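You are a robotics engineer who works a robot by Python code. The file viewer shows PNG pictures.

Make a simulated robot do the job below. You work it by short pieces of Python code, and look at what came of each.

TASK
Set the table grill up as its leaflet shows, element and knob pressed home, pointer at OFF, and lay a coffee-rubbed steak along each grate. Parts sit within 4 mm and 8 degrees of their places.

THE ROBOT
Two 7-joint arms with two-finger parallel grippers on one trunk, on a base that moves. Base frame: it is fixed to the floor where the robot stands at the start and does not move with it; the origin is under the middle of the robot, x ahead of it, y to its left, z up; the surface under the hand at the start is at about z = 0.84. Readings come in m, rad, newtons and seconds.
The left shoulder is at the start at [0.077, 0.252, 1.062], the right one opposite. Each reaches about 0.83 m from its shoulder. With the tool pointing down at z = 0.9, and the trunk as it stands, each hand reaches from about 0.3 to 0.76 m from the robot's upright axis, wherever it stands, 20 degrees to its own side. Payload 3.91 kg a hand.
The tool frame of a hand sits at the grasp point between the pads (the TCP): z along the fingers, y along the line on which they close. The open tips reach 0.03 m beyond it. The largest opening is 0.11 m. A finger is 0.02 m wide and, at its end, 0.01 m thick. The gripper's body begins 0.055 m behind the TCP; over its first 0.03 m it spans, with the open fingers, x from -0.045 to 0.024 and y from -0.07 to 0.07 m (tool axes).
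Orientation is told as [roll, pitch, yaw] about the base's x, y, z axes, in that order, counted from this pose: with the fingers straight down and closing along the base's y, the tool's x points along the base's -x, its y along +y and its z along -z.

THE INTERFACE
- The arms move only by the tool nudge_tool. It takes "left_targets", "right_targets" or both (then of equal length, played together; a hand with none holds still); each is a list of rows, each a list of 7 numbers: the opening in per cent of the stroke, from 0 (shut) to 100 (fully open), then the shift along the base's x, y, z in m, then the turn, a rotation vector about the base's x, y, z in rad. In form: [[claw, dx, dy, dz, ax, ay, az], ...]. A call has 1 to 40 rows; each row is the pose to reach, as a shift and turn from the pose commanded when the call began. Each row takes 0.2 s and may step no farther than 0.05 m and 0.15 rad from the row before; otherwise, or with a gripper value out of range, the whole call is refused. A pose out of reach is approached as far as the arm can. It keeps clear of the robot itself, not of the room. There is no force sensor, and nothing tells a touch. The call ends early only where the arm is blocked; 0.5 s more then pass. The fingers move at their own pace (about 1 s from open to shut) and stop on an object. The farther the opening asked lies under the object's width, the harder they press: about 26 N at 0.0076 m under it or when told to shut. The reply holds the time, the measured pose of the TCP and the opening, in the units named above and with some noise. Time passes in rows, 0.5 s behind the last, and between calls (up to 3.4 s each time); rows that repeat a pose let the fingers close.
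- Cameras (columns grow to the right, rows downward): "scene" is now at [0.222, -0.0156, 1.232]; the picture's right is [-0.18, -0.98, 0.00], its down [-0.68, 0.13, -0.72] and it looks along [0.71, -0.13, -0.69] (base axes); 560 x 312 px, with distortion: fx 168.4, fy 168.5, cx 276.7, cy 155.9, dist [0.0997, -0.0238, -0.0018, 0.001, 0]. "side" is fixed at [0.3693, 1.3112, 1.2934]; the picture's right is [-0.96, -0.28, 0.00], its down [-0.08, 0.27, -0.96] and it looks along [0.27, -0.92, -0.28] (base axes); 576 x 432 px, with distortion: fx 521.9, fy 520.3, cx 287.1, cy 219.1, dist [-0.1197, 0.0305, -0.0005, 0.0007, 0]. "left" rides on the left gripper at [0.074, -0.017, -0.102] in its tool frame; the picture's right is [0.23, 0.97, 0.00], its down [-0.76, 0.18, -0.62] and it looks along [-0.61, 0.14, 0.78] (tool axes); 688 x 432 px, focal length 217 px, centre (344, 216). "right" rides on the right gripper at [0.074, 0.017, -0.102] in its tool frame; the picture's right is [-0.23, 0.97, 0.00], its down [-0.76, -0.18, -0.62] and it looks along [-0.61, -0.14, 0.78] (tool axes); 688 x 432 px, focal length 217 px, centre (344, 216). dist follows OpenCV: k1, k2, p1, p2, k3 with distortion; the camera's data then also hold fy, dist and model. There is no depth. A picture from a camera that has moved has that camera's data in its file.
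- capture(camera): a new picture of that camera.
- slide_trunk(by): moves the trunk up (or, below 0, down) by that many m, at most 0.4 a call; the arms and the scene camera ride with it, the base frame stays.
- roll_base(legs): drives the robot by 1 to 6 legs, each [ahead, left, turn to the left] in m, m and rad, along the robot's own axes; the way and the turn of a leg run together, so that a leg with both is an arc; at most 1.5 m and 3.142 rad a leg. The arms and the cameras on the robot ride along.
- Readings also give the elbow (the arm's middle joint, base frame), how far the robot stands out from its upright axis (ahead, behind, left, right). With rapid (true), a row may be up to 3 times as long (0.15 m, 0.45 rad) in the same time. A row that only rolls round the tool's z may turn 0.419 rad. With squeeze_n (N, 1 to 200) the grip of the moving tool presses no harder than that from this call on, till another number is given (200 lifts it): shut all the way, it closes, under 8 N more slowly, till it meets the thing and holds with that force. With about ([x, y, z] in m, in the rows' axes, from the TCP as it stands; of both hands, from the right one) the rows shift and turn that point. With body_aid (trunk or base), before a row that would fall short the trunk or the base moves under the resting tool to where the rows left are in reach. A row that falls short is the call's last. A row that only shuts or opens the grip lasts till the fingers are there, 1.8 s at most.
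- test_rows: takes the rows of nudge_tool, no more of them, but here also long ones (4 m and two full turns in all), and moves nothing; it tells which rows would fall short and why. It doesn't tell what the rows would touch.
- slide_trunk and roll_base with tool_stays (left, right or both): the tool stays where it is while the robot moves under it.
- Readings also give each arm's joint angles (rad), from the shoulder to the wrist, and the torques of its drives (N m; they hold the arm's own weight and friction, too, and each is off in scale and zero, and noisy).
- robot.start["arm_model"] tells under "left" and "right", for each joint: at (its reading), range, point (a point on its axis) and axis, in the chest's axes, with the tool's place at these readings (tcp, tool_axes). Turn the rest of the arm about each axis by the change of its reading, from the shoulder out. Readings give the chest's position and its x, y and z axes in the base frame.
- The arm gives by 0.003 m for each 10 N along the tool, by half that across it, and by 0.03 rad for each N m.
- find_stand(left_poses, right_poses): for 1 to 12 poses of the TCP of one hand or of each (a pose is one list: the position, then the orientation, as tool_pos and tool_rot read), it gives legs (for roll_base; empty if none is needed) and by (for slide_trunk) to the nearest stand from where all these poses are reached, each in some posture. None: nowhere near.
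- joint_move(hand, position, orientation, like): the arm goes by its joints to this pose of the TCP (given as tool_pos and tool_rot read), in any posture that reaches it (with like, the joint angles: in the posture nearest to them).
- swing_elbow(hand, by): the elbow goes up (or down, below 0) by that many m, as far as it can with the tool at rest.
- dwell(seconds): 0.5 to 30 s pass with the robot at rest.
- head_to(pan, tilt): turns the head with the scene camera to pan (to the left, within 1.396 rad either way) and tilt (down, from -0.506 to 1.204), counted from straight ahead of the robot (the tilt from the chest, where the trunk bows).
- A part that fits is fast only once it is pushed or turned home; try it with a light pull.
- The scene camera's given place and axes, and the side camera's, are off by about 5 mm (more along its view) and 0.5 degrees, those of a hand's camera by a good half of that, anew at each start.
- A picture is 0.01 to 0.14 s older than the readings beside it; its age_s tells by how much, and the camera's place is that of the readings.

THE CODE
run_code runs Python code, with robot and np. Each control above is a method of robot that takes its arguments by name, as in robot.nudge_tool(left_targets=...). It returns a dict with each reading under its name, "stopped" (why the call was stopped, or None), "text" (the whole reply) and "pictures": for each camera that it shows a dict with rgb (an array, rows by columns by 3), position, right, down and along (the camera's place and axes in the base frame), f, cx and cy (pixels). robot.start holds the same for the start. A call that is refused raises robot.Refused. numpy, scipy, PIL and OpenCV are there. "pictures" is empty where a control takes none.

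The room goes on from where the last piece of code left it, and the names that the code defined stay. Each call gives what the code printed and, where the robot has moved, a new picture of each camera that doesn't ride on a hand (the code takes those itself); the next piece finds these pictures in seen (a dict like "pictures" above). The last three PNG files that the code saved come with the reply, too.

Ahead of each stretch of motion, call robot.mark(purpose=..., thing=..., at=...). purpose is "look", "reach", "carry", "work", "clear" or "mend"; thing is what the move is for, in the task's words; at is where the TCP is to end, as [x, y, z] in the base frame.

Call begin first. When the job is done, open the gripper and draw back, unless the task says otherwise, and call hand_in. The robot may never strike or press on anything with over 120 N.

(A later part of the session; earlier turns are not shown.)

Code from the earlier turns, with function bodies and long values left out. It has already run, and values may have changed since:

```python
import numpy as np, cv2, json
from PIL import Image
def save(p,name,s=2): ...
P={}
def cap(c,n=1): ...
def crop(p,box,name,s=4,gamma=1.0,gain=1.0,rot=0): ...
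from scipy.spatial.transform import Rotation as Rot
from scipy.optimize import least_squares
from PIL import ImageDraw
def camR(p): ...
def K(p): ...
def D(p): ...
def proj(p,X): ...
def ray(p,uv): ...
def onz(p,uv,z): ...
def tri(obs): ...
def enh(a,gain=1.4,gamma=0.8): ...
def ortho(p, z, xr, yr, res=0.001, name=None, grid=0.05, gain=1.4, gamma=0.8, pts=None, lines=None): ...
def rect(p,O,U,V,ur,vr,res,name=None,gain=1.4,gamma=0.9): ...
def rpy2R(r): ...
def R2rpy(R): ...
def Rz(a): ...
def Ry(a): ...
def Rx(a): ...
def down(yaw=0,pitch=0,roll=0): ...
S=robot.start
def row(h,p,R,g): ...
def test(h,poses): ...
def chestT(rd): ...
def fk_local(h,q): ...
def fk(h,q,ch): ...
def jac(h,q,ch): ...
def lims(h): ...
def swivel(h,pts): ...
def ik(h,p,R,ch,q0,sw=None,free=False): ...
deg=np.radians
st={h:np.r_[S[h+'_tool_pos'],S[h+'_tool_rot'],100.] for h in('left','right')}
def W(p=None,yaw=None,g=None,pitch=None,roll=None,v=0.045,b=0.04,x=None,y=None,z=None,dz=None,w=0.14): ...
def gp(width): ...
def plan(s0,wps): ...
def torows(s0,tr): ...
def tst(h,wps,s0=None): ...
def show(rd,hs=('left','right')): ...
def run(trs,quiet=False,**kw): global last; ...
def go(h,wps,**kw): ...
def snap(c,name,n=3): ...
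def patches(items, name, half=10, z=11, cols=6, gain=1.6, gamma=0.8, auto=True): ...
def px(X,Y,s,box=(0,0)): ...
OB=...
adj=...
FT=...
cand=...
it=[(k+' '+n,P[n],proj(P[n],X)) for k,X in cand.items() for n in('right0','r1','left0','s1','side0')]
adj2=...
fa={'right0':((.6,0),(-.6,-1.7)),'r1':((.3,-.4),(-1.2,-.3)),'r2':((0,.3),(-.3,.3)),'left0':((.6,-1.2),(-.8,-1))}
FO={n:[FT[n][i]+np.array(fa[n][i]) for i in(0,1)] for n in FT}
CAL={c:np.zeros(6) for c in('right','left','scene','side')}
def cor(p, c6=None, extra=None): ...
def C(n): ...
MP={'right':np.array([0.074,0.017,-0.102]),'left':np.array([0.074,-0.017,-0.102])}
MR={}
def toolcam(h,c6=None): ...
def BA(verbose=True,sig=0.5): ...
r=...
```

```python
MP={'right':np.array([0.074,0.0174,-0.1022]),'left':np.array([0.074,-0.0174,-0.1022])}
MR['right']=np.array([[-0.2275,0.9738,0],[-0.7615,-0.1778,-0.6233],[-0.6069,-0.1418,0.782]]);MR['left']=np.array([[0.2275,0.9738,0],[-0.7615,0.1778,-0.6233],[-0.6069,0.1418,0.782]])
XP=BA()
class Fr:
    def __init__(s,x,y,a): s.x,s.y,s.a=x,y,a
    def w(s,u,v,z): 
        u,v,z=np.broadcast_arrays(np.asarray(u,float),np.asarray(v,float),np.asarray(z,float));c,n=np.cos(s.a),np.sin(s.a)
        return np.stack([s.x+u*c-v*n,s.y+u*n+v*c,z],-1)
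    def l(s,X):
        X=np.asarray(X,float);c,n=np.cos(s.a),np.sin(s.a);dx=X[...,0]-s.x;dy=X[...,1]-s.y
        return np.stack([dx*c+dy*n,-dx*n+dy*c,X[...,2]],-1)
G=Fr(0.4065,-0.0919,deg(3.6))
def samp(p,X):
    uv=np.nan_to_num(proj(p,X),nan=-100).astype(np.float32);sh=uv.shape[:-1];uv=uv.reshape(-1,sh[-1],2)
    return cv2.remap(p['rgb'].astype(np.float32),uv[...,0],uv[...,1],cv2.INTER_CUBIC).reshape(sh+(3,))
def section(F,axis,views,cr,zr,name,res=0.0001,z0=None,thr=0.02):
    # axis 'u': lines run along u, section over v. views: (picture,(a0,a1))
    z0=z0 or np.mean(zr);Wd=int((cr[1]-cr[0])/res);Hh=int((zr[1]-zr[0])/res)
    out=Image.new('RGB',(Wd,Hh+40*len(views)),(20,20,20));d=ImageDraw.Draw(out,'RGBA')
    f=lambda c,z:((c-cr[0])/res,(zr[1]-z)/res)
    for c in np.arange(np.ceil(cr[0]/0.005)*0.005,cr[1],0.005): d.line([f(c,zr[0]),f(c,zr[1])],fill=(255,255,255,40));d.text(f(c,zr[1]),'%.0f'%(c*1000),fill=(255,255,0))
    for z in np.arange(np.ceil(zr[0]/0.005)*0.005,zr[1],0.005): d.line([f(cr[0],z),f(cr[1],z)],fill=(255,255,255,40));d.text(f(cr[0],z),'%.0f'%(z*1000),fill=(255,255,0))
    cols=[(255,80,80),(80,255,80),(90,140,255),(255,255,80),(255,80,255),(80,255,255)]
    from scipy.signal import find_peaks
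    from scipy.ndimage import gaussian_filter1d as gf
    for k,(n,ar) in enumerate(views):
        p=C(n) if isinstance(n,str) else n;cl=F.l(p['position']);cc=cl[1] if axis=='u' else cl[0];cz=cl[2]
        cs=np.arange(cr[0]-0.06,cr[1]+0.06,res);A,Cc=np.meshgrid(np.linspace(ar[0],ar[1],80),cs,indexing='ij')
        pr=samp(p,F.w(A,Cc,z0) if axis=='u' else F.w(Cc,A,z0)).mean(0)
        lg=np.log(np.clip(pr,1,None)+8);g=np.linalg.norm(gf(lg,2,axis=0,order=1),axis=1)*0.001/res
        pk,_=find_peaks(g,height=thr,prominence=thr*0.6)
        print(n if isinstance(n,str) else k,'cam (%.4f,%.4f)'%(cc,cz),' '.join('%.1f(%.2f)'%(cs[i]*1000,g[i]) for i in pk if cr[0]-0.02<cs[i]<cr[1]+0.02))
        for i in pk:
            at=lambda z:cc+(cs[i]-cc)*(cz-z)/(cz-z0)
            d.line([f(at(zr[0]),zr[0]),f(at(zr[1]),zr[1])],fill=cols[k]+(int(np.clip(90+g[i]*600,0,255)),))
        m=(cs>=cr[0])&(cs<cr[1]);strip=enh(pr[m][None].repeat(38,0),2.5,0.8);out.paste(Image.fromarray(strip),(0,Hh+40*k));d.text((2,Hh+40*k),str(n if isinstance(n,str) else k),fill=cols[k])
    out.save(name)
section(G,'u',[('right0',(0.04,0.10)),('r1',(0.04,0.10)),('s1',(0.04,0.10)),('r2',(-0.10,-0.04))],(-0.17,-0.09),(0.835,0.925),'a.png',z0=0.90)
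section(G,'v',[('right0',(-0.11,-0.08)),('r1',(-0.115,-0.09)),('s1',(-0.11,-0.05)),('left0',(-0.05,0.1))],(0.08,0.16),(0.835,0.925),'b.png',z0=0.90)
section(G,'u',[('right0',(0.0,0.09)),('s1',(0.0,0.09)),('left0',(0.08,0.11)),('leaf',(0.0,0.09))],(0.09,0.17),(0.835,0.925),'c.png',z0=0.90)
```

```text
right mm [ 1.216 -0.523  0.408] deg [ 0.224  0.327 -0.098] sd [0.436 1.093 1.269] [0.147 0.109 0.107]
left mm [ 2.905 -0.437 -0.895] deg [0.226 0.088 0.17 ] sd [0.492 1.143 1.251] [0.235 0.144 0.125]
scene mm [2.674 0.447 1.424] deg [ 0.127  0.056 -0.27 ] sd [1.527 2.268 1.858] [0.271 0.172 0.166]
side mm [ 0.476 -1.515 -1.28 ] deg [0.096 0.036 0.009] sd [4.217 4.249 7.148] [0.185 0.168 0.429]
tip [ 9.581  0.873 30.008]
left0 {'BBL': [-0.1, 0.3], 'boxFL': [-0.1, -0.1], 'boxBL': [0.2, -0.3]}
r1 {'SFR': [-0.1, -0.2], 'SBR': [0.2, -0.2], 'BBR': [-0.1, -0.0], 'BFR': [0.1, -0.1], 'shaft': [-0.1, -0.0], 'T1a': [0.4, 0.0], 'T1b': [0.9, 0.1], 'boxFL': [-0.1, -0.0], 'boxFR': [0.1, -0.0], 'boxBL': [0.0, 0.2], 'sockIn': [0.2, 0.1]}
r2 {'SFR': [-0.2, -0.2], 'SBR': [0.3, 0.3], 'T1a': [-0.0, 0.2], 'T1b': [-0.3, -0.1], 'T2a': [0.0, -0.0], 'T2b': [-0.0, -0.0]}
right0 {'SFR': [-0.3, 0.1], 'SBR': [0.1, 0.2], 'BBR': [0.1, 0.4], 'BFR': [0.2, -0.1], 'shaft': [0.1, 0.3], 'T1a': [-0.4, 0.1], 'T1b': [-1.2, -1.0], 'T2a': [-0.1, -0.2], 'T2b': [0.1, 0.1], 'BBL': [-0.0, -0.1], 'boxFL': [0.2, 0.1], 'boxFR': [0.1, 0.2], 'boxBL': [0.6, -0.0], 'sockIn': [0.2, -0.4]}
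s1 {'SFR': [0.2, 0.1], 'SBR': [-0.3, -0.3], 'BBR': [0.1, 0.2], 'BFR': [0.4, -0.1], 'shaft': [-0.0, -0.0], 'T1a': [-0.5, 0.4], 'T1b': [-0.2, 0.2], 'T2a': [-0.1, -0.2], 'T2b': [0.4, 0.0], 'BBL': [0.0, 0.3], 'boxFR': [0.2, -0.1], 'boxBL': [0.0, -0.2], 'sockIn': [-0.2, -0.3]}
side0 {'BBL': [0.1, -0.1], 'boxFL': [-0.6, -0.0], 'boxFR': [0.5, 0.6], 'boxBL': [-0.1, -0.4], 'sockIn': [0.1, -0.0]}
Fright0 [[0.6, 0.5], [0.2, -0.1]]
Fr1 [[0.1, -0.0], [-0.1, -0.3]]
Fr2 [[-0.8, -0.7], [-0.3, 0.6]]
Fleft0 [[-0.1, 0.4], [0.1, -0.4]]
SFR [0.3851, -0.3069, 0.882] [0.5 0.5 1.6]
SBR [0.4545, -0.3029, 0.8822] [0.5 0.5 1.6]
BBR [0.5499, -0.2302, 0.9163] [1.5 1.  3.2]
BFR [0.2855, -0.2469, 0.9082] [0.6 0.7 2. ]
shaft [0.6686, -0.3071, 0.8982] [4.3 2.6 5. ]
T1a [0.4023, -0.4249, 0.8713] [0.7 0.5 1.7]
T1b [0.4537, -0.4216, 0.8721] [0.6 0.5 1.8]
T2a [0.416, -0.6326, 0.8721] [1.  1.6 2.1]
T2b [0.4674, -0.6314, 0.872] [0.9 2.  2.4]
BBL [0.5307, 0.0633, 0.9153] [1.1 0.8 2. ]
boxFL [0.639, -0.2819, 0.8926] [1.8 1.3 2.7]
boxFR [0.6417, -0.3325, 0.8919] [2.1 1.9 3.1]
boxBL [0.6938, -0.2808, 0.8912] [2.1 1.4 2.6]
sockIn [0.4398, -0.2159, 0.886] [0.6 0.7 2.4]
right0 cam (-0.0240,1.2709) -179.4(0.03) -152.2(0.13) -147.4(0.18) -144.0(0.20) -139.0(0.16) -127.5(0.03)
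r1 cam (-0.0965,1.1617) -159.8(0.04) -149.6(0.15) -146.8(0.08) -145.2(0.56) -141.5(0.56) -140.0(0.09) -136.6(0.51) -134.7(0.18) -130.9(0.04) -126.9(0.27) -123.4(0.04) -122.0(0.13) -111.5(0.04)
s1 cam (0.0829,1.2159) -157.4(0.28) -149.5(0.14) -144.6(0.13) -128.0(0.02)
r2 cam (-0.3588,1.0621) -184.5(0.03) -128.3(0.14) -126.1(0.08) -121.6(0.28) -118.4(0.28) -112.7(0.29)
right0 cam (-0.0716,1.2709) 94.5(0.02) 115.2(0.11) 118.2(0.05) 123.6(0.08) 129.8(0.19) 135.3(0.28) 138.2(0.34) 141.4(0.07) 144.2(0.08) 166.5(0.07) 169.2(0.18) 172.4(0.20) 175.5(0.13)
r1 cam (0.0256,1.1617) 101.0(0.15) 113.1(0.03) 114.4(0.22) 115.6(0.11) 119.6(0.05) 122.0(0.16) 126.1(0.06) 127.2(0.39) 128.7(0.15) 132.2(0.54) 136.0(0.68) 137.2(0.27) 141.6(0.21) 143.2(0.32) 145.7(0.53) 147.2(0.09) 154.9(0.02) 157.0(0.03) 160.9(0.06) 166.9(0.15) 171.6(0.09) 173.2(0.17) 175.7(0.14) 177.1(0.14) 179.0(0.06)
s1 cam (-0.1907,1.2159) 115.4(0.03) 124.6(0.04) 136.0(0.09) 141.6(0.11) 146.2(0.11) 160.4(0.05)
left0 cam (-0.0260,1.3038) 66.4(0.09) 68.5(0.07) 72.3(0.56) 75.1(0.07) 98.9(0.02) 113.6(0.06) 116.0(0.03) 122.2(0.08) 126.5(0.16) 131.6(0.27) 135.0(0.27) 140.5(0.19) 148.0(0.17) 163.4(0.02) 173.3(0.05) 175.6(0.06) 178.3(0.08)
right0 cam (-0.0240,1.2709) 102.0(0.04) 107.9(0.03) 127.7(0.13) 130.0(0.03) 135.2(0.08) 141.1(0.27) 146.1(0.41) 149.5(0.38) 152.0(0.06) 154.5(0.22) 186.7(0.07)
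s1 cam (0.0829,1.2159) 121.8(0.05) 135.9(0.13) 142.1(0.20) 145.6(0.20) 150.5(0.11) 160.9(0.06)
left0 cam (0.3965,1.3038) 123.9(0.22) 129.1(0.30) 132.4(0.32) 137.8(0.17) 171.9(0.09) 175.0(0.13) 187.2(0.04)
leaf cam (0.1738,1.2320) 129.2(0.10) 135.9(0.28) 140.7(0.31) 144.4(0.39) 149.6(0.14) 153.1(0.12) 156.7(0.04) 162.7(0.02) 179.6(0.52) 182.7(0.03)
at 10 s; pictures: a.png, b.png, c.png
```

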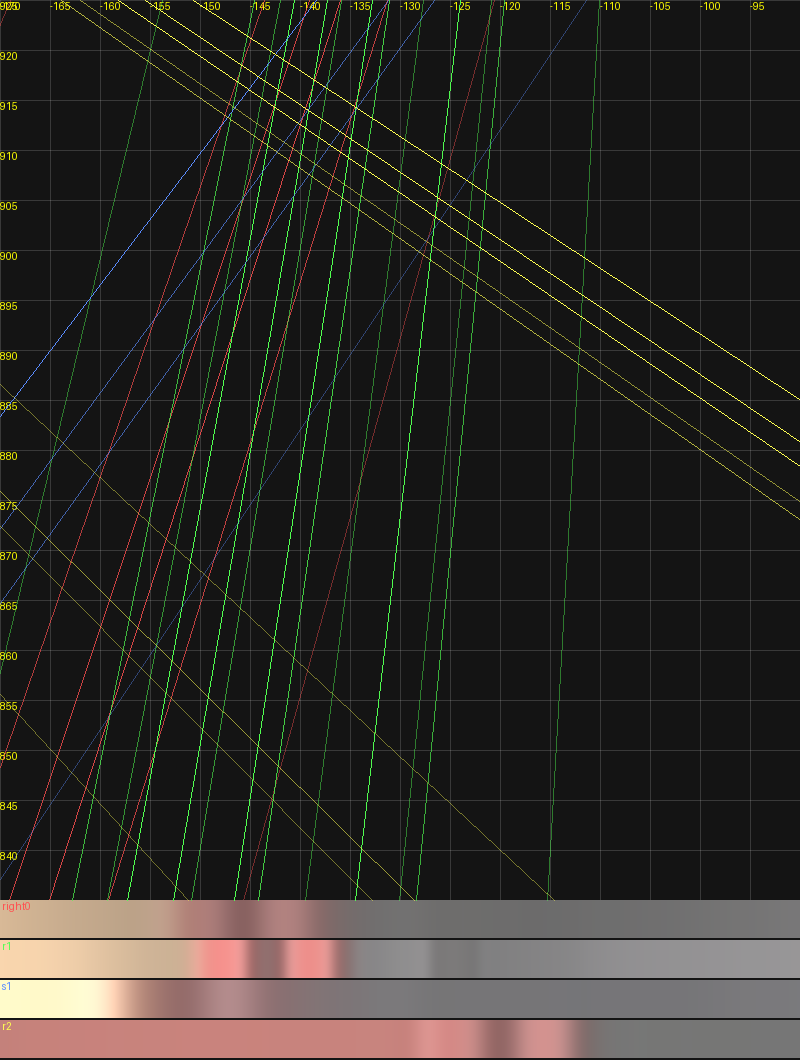

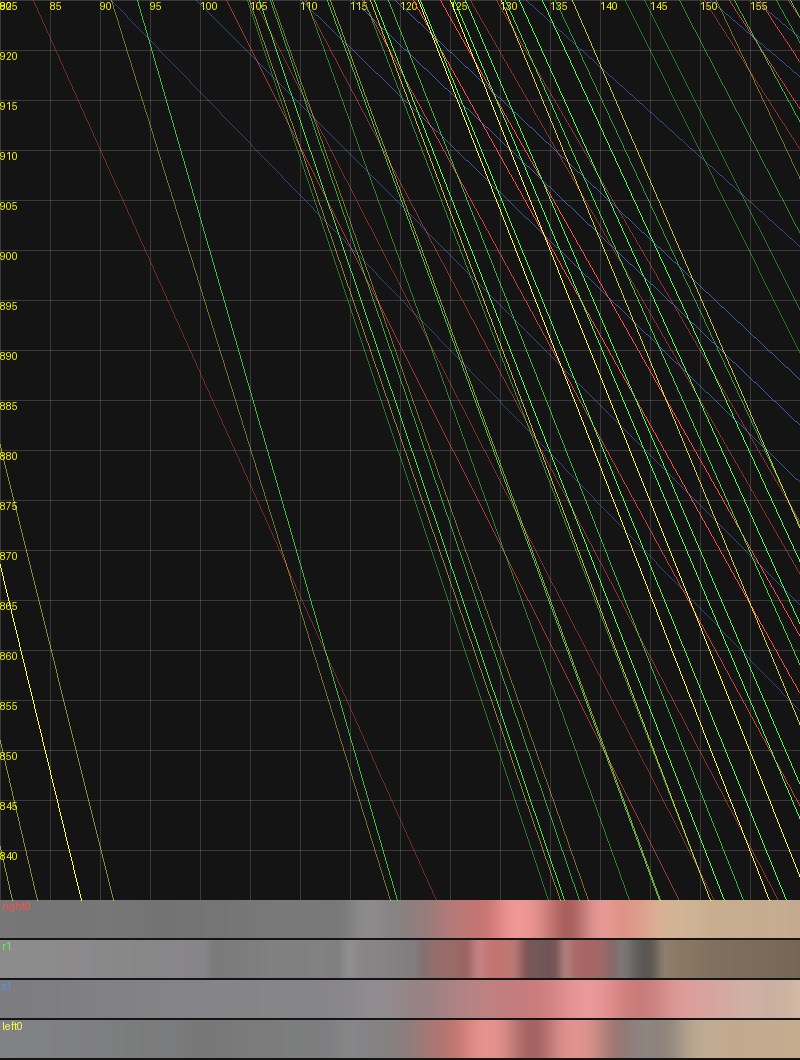

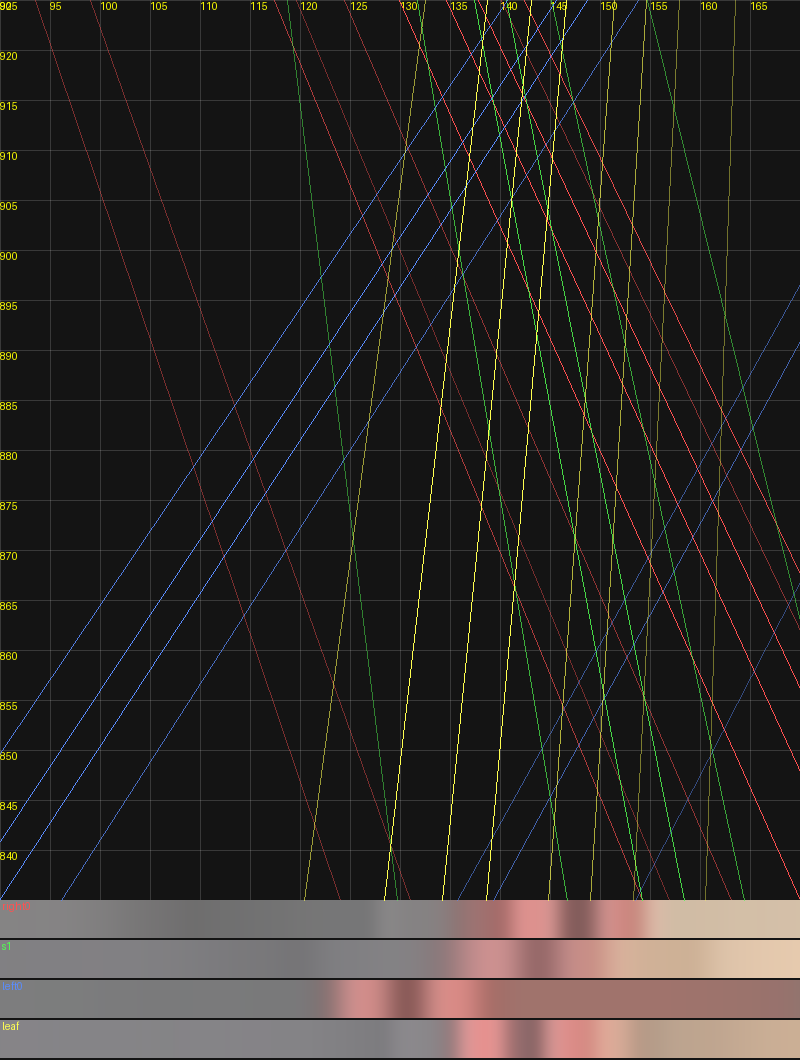

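```python
section(G,'v',[('right0',(-0.12,-0.06)),('r1',(-0.11,-0.03)),('s1',(-0.11,-0.0)),('r2',(-0.02,0.1))],(-0.16,-0.08),(0.835,0.925),'a.png',z0=0.90)
T1=Fr(0.428,-0.4232,deg(3.6));T2=Fr(0.4417,-0.632,deg(1.35))
section(T1,'u',[('right0',(-0.025,0.025)),('r1',(-0.025,0.025)),('s1',(-0.025,0.025)),('r2',(-0.02,0.025))],(-0.075,0.075),(0.825,0.88),'b.png',z0=0.85,thr=0.08)
section(T1,'v',[('right0',(-0.04,-0.015)),('r1',(-0.04,0.04)),('s1',(-0.04,0.04)),('r2',(-0.02,0.02))],(-0.135,-0.07),(0.825,0.88),'c.png',z0=0.85,thr=0.08)
section(T1,'v',[('right0',(-0.04,0.02)),('s1',(-0.04,0.04)),('r2',(0.035,0.05))],(0.07,0.135),(0.825,0.88),'d.png',z0=0.85,thr=0.08)
```

```text
right0 cam (-0.0716,1.2709) -144.3(0.74) -132.7(0.16) -131.1(0.25) -129.7(0.14) -123.8(0.46) -122.5(0.23) -116.9(0.02) -115.1(0.23) -110.3(0.06) -107.3(0.05)
r1 cam (0.0256,1.1617) -147.9(0.03) -144.7(0.03) -138.4(0.05) -136.2(0.79) -134.4(0.11) -128.6(0.20) -117.0(0.05)
s1 cam (-0.1907,1.2159) -177.9(0.17) -174.0(0.13) -169.4(0.19) -166.1(0.07) -151.3(0.03) -142.8(0.04) -137.9(0.13) -134.9(0.07) -132.6(0.09) -128.5(0.08) -121.1(0.11) -114.4(0.06)
r2 cam (0.0745,1.0621) -169.7(0.02) -150.1(0.07) -140.3(0.07) -132.4(0.16) -124.6(0.03) -116.9(0.03)
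right0 cam (0.3080,1.2709) -66.9(0.15) -62.9(0.37) -55.2(0.20) -15.1(0.33) 59.0(0.30) 65.9(0.08) 70.8(0.08)
r1 cam (0.2355,1.1617) -66.3(0.09) -62.1(0.29) -53.9(0.25) -19.1(0.13) -14.9(0.34) 56.9(0.08) 59.9(0.38)
s1 cam (0.4149,1.2159) -64.2(0.21) -30.3(0.15) -24.5(0.24) 58.1(0.16)
r2 cam (-0.0268,1.0621) -64.5(0.14) -62.9(0.90) -60.2(1.01) -56.6(0.67) -54.7(0.20) -7.4(0.10) -2.6(0.28) 0.7(0.92) 4.6(0.55) 6.0(0.09) 54.6(0.28) 57.2(0.60) 60.5(0.66) 63.0(0.73)
right0 cam (-0.0723,1.2709) -112.9(0.54) -109.9(0.84) -107.6(0.73) -86.6(0.09) -84.8(0.16) -82.3(0.19) -80.4(0.18)
r1 cam (0.0250,1.1617) -116.1(0.26) -112.5(0.51) -108.2(0.36) -86.1(0.15) -83.3(0.26) -80.6(0.10)
s1 cam (-0.1913,1.2159) -113.2(0.33) -108.2(0.17) -87.4(0.11) -84.3(0.11)
r2 cam (0.0739,1.0621) -152.4(0.22) -115.8(0.37) -112.8(0.57) -106.5(0.10) -103.4(0.47) -98.0(0.08) -84.3(0.11) -81.9(0.18) -77.9(0.09)
right0 cam (-0.0723,1.2709) 81.8(0.12) 84.9(0.09) 104.8(0.28) 108.3(0.37) 111.0(0.28) 114.7(0.37) 119.0(0.09)
s1 cam (-0.1913,1.2159) 102.4(0.12) 107.7(0.13) 111.7(0.09)
r2 cam (0.0739,1.0621) 81.9(0.29) 82.7(0.79) 84.6(1.03) 85.4(0.73) 88.4(0.11) 106.1(0.12) 106.7(0.13) 107.3(0.22) 108.7(1.41) 110.0(0.21) 111.4(2.04) 112.8(1.81) 118.3(2.26)
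at 10 s; pictures: b.png, c.png, d.png
```

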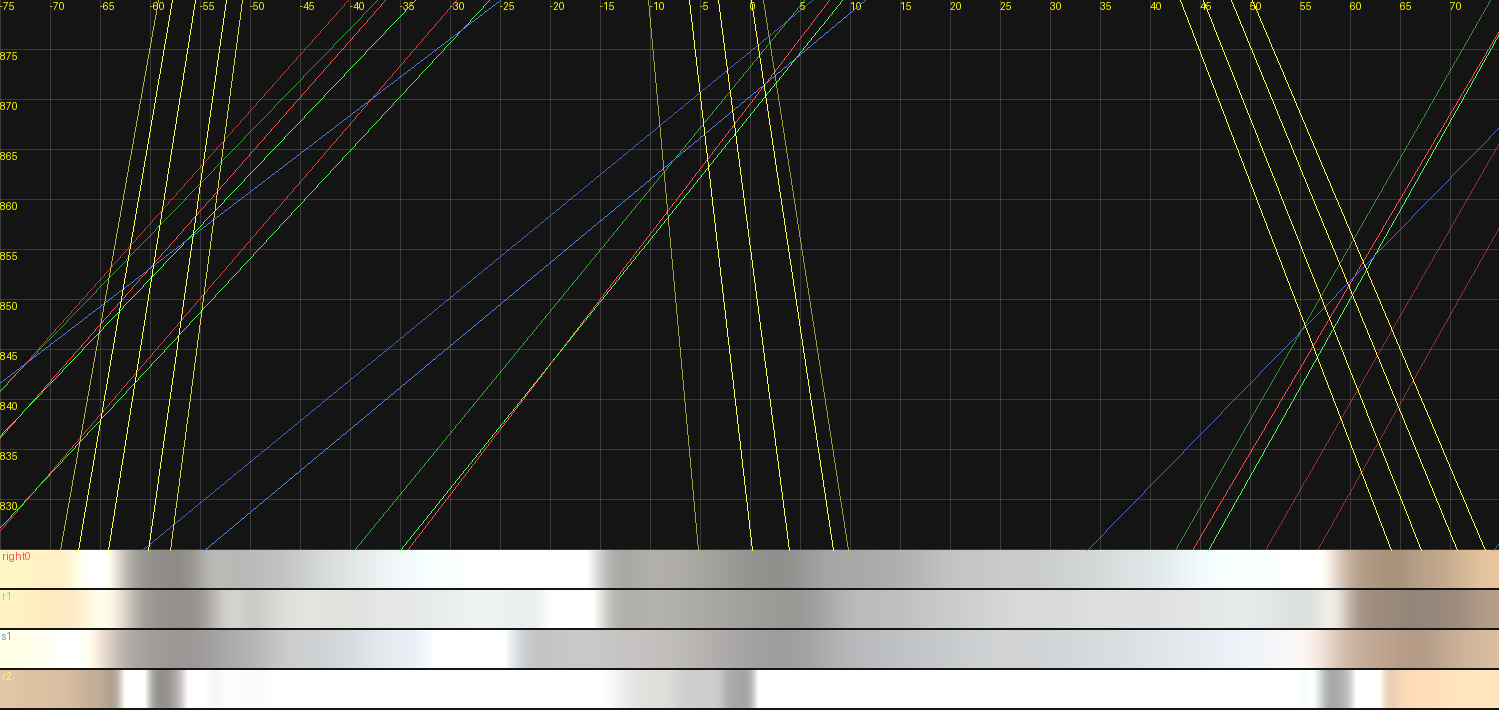

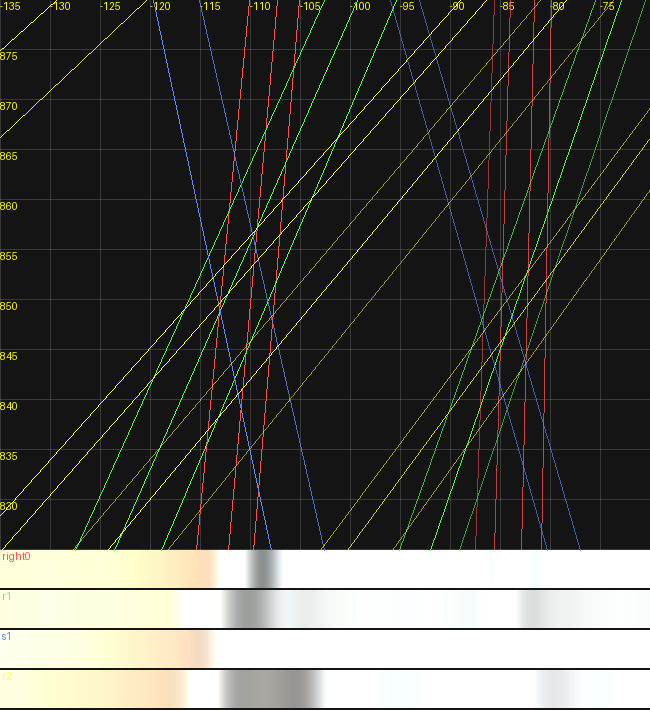

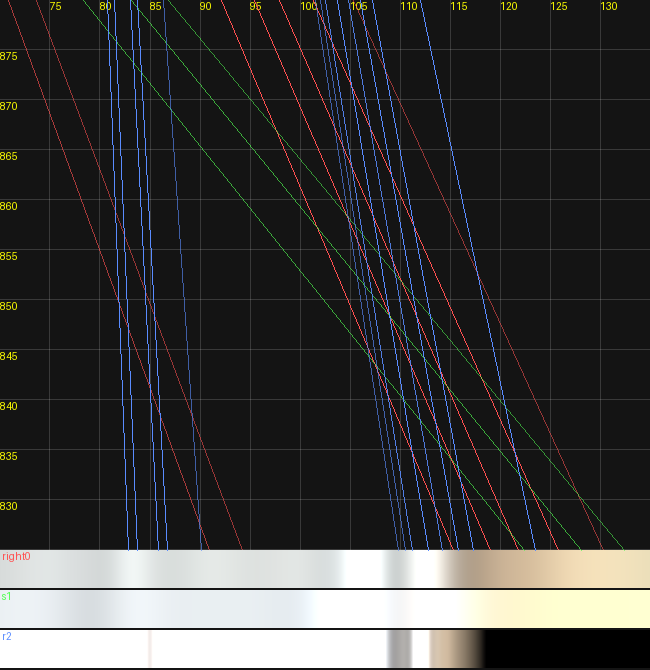

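```python
G=Fr(*G.w(-0.0003,0.0001,0)[:2],deg(3.6))
def tcp_from_cam(p):
    raw=p.get('raw',p);h=raw['cam'];R=camR(raw).T@MR[h];u,s,vt=np.linalg.svd(R);R=u@vt
    return raw['position']-R@MP[h],R
def chk(h,name):
    p=snap(h,name,4);t,R=tcp_from_cam(p);print(name,'tcp by camera',np.round(t,4).tolist(),np.round(np.degrees(R2rpy(R)),2),'minus cmd mm',np.round((t-st[h][:3])*1000,1));return cor(p)
def grip(h,g,**kw):
    s=st[h].copy();s[6]=g;return run({h:np.array([s])},**kw)
robot.mark(purpose="reach", thing="first briquette tray", at=[0.4275,-0.4235,0.878])
tr=plan(st['right'],[W((0.4275,-0.4235,0.92),yaw=deg(-176.4),g=25,v=0.03,b=0.02),W(z=0.878,v=0.02)])
s=tr[-1].copy();s[6]=0
run({'right':np.vstack([tr,s])})
p=chk('right','r3');crop(p,(0,0,688,432),'a.png',2.3,0.8,1.2)
```

```text
right pos [0.4265, -0.4237, 0.8783] rot [   0.    -0.2 -176.5] w 0.0038 err mm [-1.  -0.2  0.3] 
   q [ 2.512  1.401 -1.969  2.026 -1.525  1.525  0.552] elbow [0.1587, -0.5747, 1.0819] sw 4 tq [10.93, -3.77, 5.92, 0.47, 0.08, 0.26, -0.03]
t 12.3 stopped None base [0.0012, -0.0005, -0.002] chest [0.0607, -0.0003, 1.0733] [0.8455, 0.0, -0.534]
{"right joints allow a turn about the tool's z of": [2.443, -3.491]}
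r3 tcp by camera [0.4272, -0.4231, 0.8786] [   0.03   -0.33 -176.4 ] minus cmd mm [-0.3  0.4  0.6]
at 12 s; pictures: scene, side, a.png
```

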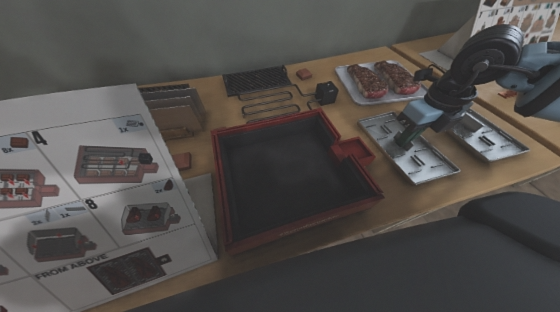

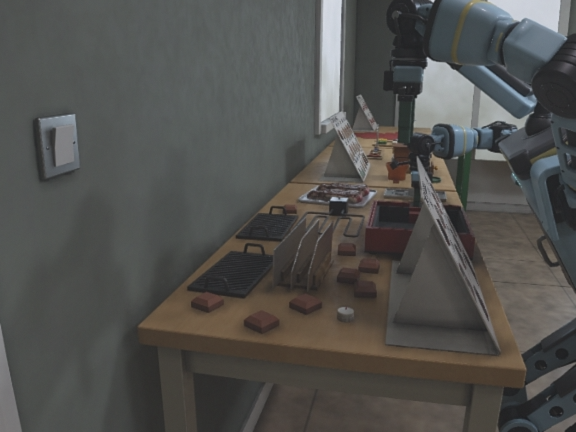

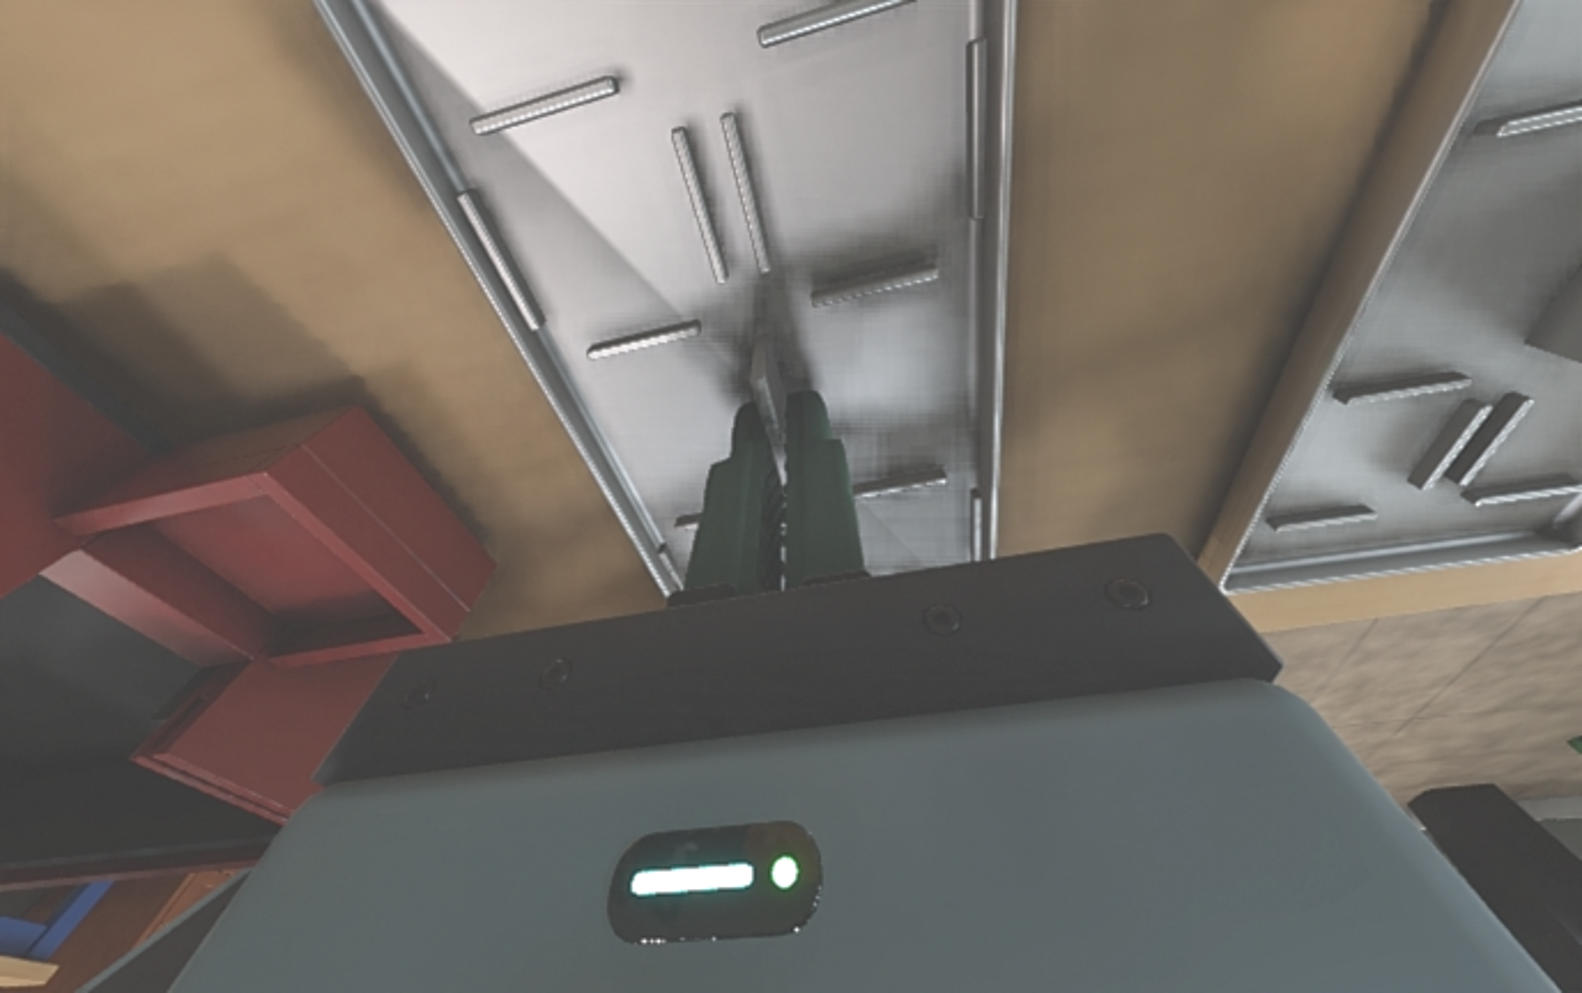

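```python
section(T1,'v',[('r2',(0.02,0.04)),('r3',(0.02,0.04)),('r3',(-0.04,-0.02))],(0.02,0.10),(0.835,0.86),'d.png',z0=0.847,thr=0.2)
section(T1,'u',[('r2',(0.05,0.07)),('r3',(0.05,0.07)),('r3',(0.0,0.02))],(-0.07,0.07),(0.835,0.86),'d.png',z0=0.853,thr=0.3)
tgt=G.w(-0.0005,0.063,0.965)
robot.mark(purpose="carry", thing="first briquette tray", at=[float(tgt[0]),float(tgt[1]),0.891])
go('right',[W(z=0.975,v=0.035,b=0.04),W((tgt[0],tgt[1],0.975),b=0.01),W(z=0.96,v=0.015)])
p=chk('right','r4');crop(p,(0,0,688,432),'a.png',2.3,0.8,1.4)
snap('scene','s2',4);crop(P['s2'],(180,40,420,280),'b.png',5,0.8,1.6)
```

```text
r2 cam (0.0739,1.0621) 31.1(0.76) 33.5(1.63) 34.7(0.98) 82.1(0.68) 82.9(0.91) 84.7(1.21) 85.6(1.09) 107.7(0.29) 109.2(1.41) 110.6(0.22) 111.9(1.61) 113.3(2.28) 116.0(1.78)
r3 cam (0.0736,0.9798) 30.8(0.77) 32.9(1.97) 34.6(1.32) 82.3(2.13) 82.9(2.27) 83.6(0.75) 84.8(1.99) 85.5(2.17) 101.8(3.32)
r3 cam (0.0736,0.9798) 30.8(0.41) 31.6(0.45) 33.2(0.49) 39.2(0.23) 82.4(1.63) 83.0(2.68) 83.6(1.88) 85.0(1.24) 85.7(0.43) 88.1(2.75)
r2 cam (-0.0268,1.0621) -62.4(1.11) -59.8(1.23) -57.4(0.65) -55.1(0.65) -54.1(0.74) -8.1(0.48) -7.0(0.68) -5.2(0.42) -4.2(0.39) 2.6(0.65) 3.8(0.89) 5.6(0.45) 6.6(0.36) 52.1(0.79) 53.7(1.17) 56.5(1.60) 59.1(0.70) 61.6(0.81)
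r3 cam (-0.0184,0.9798) -61.9(1.36) -60.6(0.80) -59.7(1.51) -56.5(0.61) -55.1(1.54) -54.2(1.80) -52.8(1.32) -8.0(0.70) -6.9(1.28) -4.6(0.83) -4.0(0.84) 2.9(0.61) 3.9(1.36) 6.0(0.87) 6.7(0.83) 51.1(0.73) 53.6(1.21) 56.4(2.15) 57.5(0.49) 59.8(0.82) 61.3(0.86) 62.2(1.33)
r3 cam (-0.0184,0.9798) -62.1(1.41) -59.8(1.14) -54.8(0.60) -12.9(0.55) 1.2(0.66) 2.5(0.37) 5.7(0.36) 13.7(0.35) 53.1(0.59) 55.4(0.86) 59.8(0.66) 62.2(1.07)
right pos [0.4013, -0.0293, 0.9603] rot [  -0.1   -0.1 -176.2] w 0.0038 err mm [-0.4 -0.3  0.3] 
   q [ 2.58   0.333 -1.759  1.974 -1.192  1.381  1.497] elbow [0.3729, -0.3324, 1.1944] sw 21 tq [17.65, 1.93, 6.92, -1.99, 0.12, 0.4, -0.03]
t 15.4 stopped None base [0.0012, -0.0006, -0.002] chest [0.0608, -0.0004, 1.0734] [0.8455, 0.0001, -0.534]
{"right joints allow a turn about the tool's z of": [1.745, -4.538]}
r4 tcp by camera [0.4032, -0.0282, 0.9602] [  -0.16    0.   -176.2 ] minus cmd mm [1.5 0.8 0.2]
at 15 s; pictures: scene, side, d.png, a.png, b.png
```

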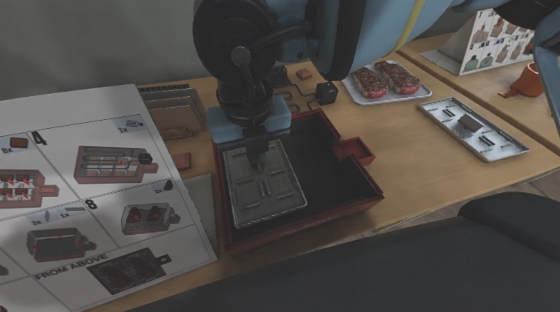

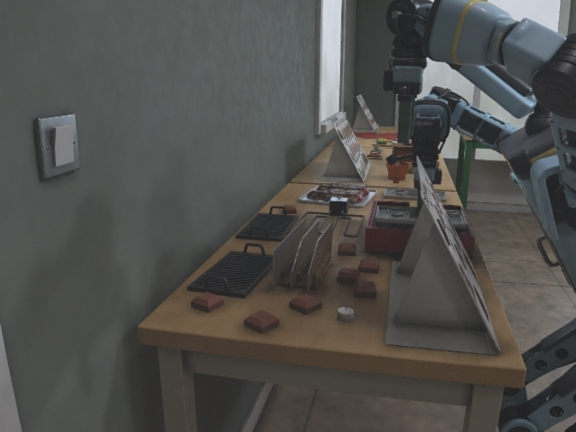

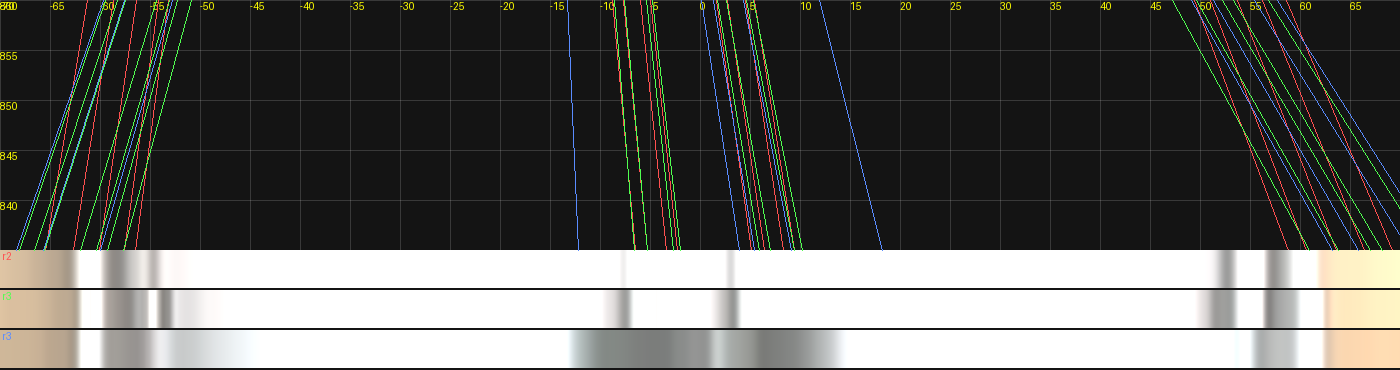

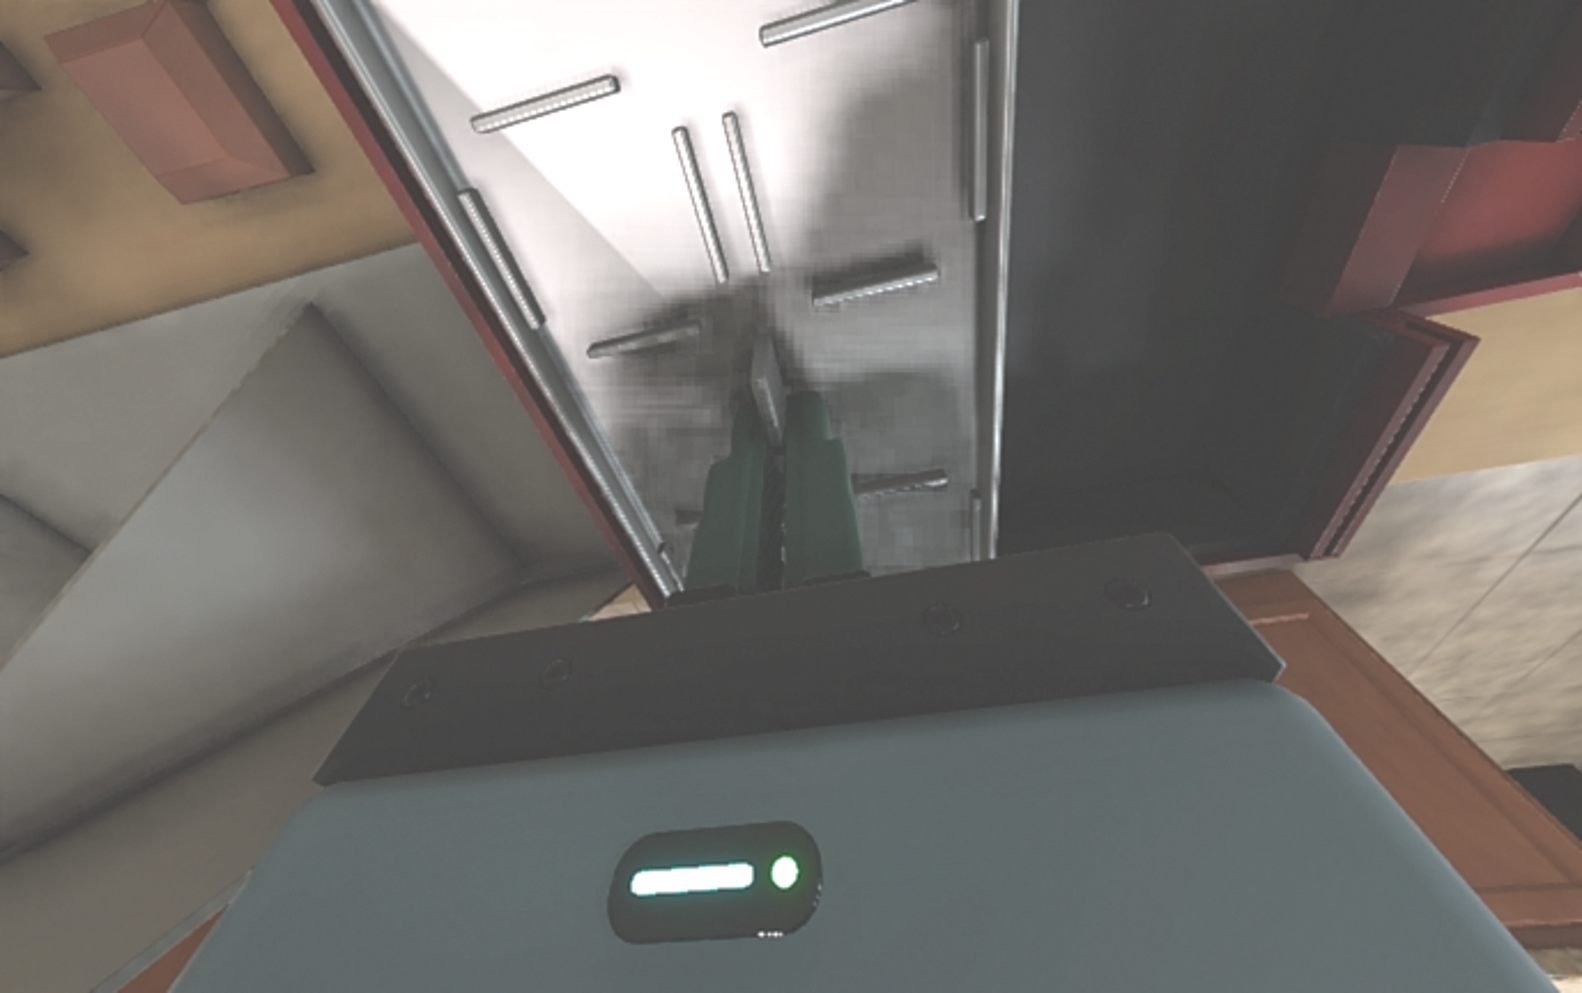

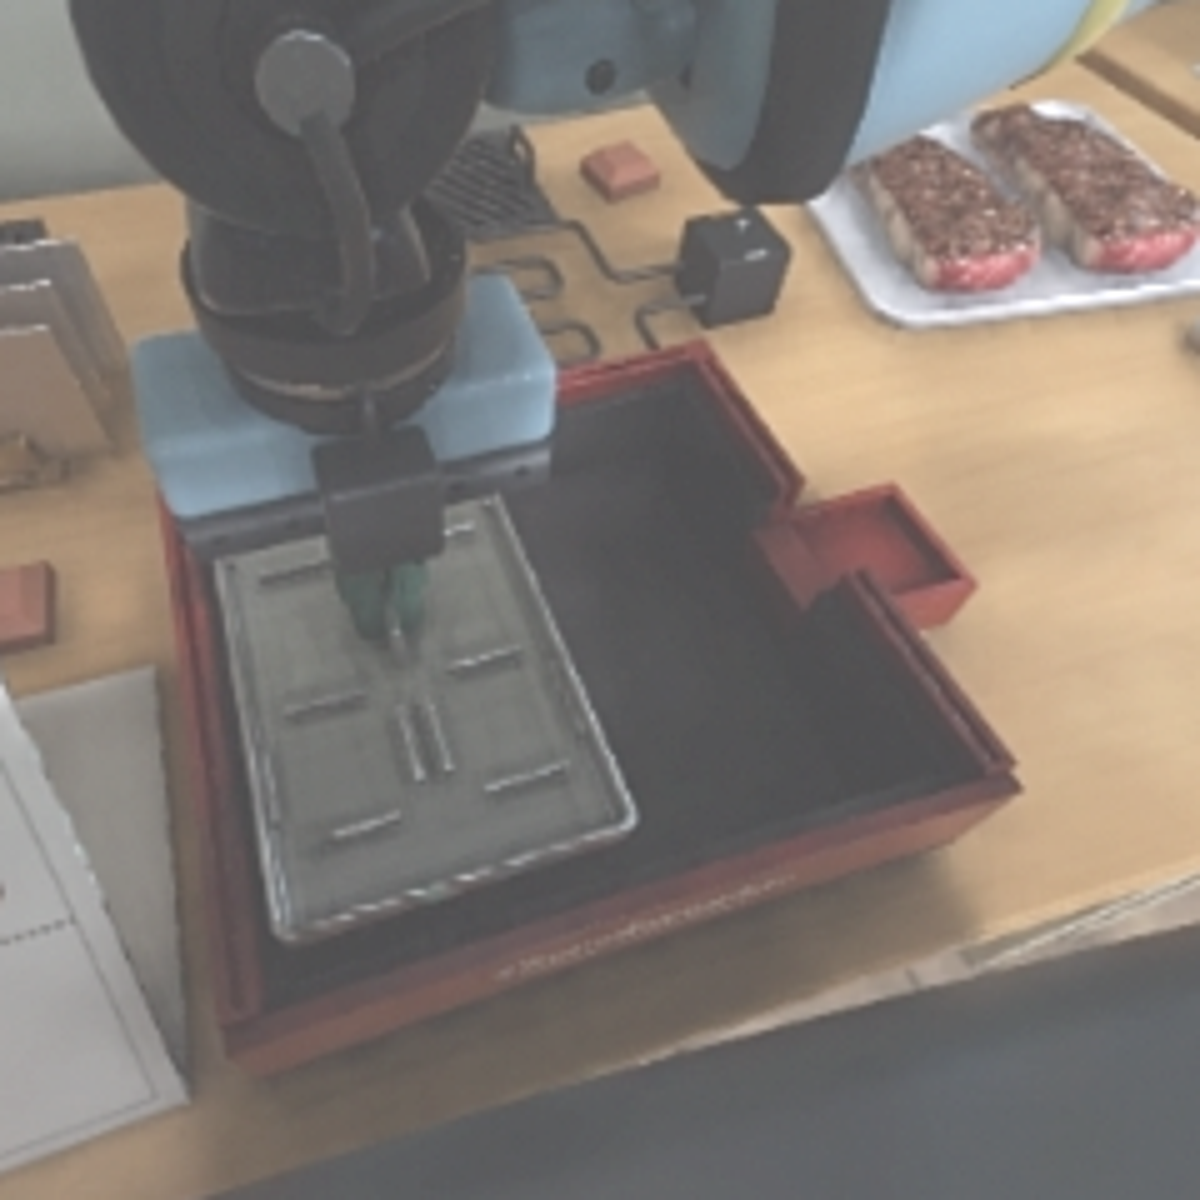

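```python
def wire(p,segs,name,box=None,s=2.3,gain=1.6,gamma=0.8,col=(0,255,0,170),pts=()):
    box=box or (0,0,p['rgb'].shape[1],p['rgb'].shape[0])
    im=Image.fromarray(enh(p['rgb'],gain,gamma)).crop(box);im=im.resize((int(im.width*s),int(im.height*s)),Image.BICUBIC);d=ImageDraw.Draw(im,'RGBA')
    for L in segs:
        L=np.asarray(L,float)
        for a,b in zip(L[:-1],L[1:]):
            uv=(proj(p,a+(b-a)*np.linspace(0,1,12)[:,None])+0.5-box[:2])*s
            for i in range(11):
                if np.all(np.isfinite(uv[i:i+2])) and np.abs(uv[i:i+2]).max()<5000: d.line([tuple(uv[i]),tuple(uv[i+1])],fill=col)
    for X in pts:
        u,v=(proj(p,X)+0.5-box[:2])*s
        if np.isfinite(u): d.line([(u-5,v),(u+5,v)],fill=(255,255,0));d.line([(u,v-5),(u,v+5)],fill=(255,255,0))
    im.save(name)
def rc(F,u0,u1,v0,v1,z): return F.w([u0,u1,u1,u0,u0],[v0,v0,v1,v1,v0],z)
def bodyw(): return [rc(G,-.122,.1349,-.1471,.1471,.9145),rc(G,-.122,.122,-.1344,.1344,.9145),rc(G,-.1147,.1147,-.1272,.1272,.901),rc(G,-.1147,.1147,-.1272,.1272,.852)]
section(G,'u',[('r4',(-0.11,-0.05)),('r1',(-0.11,-0.05))],(-0.16,-0.12),(0.89,0.925),'d.png',z0=0.9145,thr=0.05)
section(G,'u',[('r4',(-0.05,0.08)),('right0',(0.0,0.09))],(0.12,0.16),(0.89,0.925),'d.png',z0=0.9145,thr=0.05)
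section(G,'v',[('r4',(-0.12,-0.09)),('r1',(-0.11,-0.03))],(-0.14,-0.11),(0.89,0.925),'d.png',z0=0.908,thr=0.05)
wire(C('r4'),bodyw(),'a.png',pts=[XP[k] for k in XP],gain=2.5)
```

```text
r4 cam (0.0451,1.0618) -146.7(0.07) -145.0(0.75) -142.2(0.11) -140.6(0.61) -137.4(0.68) -135.9(0.15) -134.1(0.13) -132.6(0.60) -131.0(0.07)
r1 cam (-0.0966,1.1617) -147.2(0.25) -142.8(0.30) -138.9(0.39) -134.6(0.41) -125.5(0.08)
r4 cam (0.0451,1.0618) 126.3(0.38) 128.2(0.23) 129.5(0.40) 131.9(0.48) 133.4(0.14) 136.1(0.56) 137.6(0.24) 139.2(1.02) 141.3(0.11) 143.9(0.53) 148.4(0.23)
right0 cam (-0.0241,1.2709) 121.7(0.13) 128.9(0.08) 134.6(0.27) 139.4(0.42) 142.6(0.40) 147.4(0.25) 178.4(0.09)
r4 cam (0.0749,1.0618) -129.1(0.18) -121.4(0.39)
r1 cam (0.0259,1.1617) -133.1(0.05) -131.0(0.81) -129.2(0.12) -123.6(0.21)
at 15 s; pictures: d.png, a.png
```

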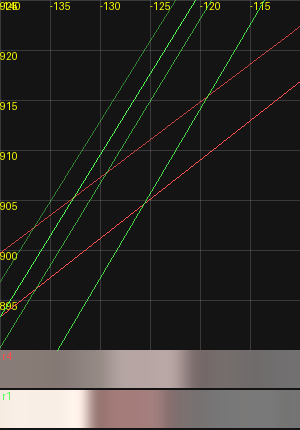

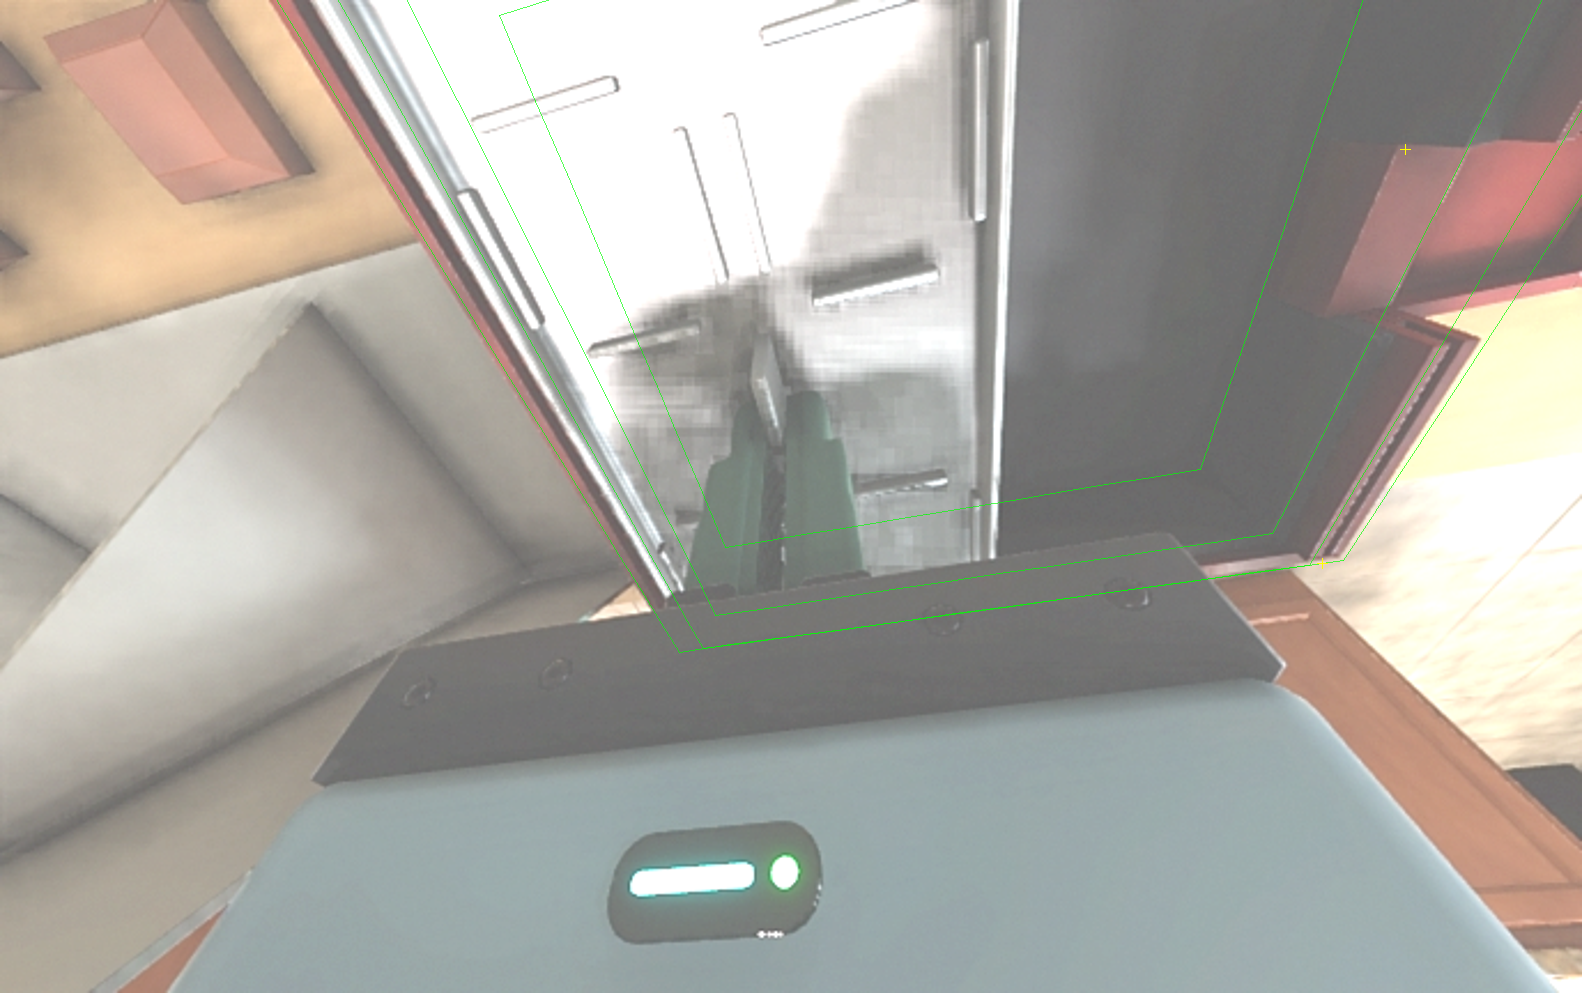

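```python
cand={'SFR':XP['SFR'],'SBR':XP['SBR'],'sockIn':XP['sockIn'],'rimF':G.w(-0.0265,-0.1471,0.9145),'rimB':G.w(0.0265,-0.1471,0.9145),'rimE':G.w(-0.122,-0.1471,0.9145),'sockInF':G.w(-0.0265,-0.1265,0.886)}
vs=('right0','r1','r2','r3','r4','s1')
PC={(k,n):np.round(proj(C(n),X),1) for k,X in cand.items() for n in vs}
it=[(k+' '+n,P[n],PC[k,n]) for k in cand for n in vs]
patches(it[:24],'a.png');patches(it[24:],'b.png')
```

```text
at 15 s; pictures: a.png, b.png
```

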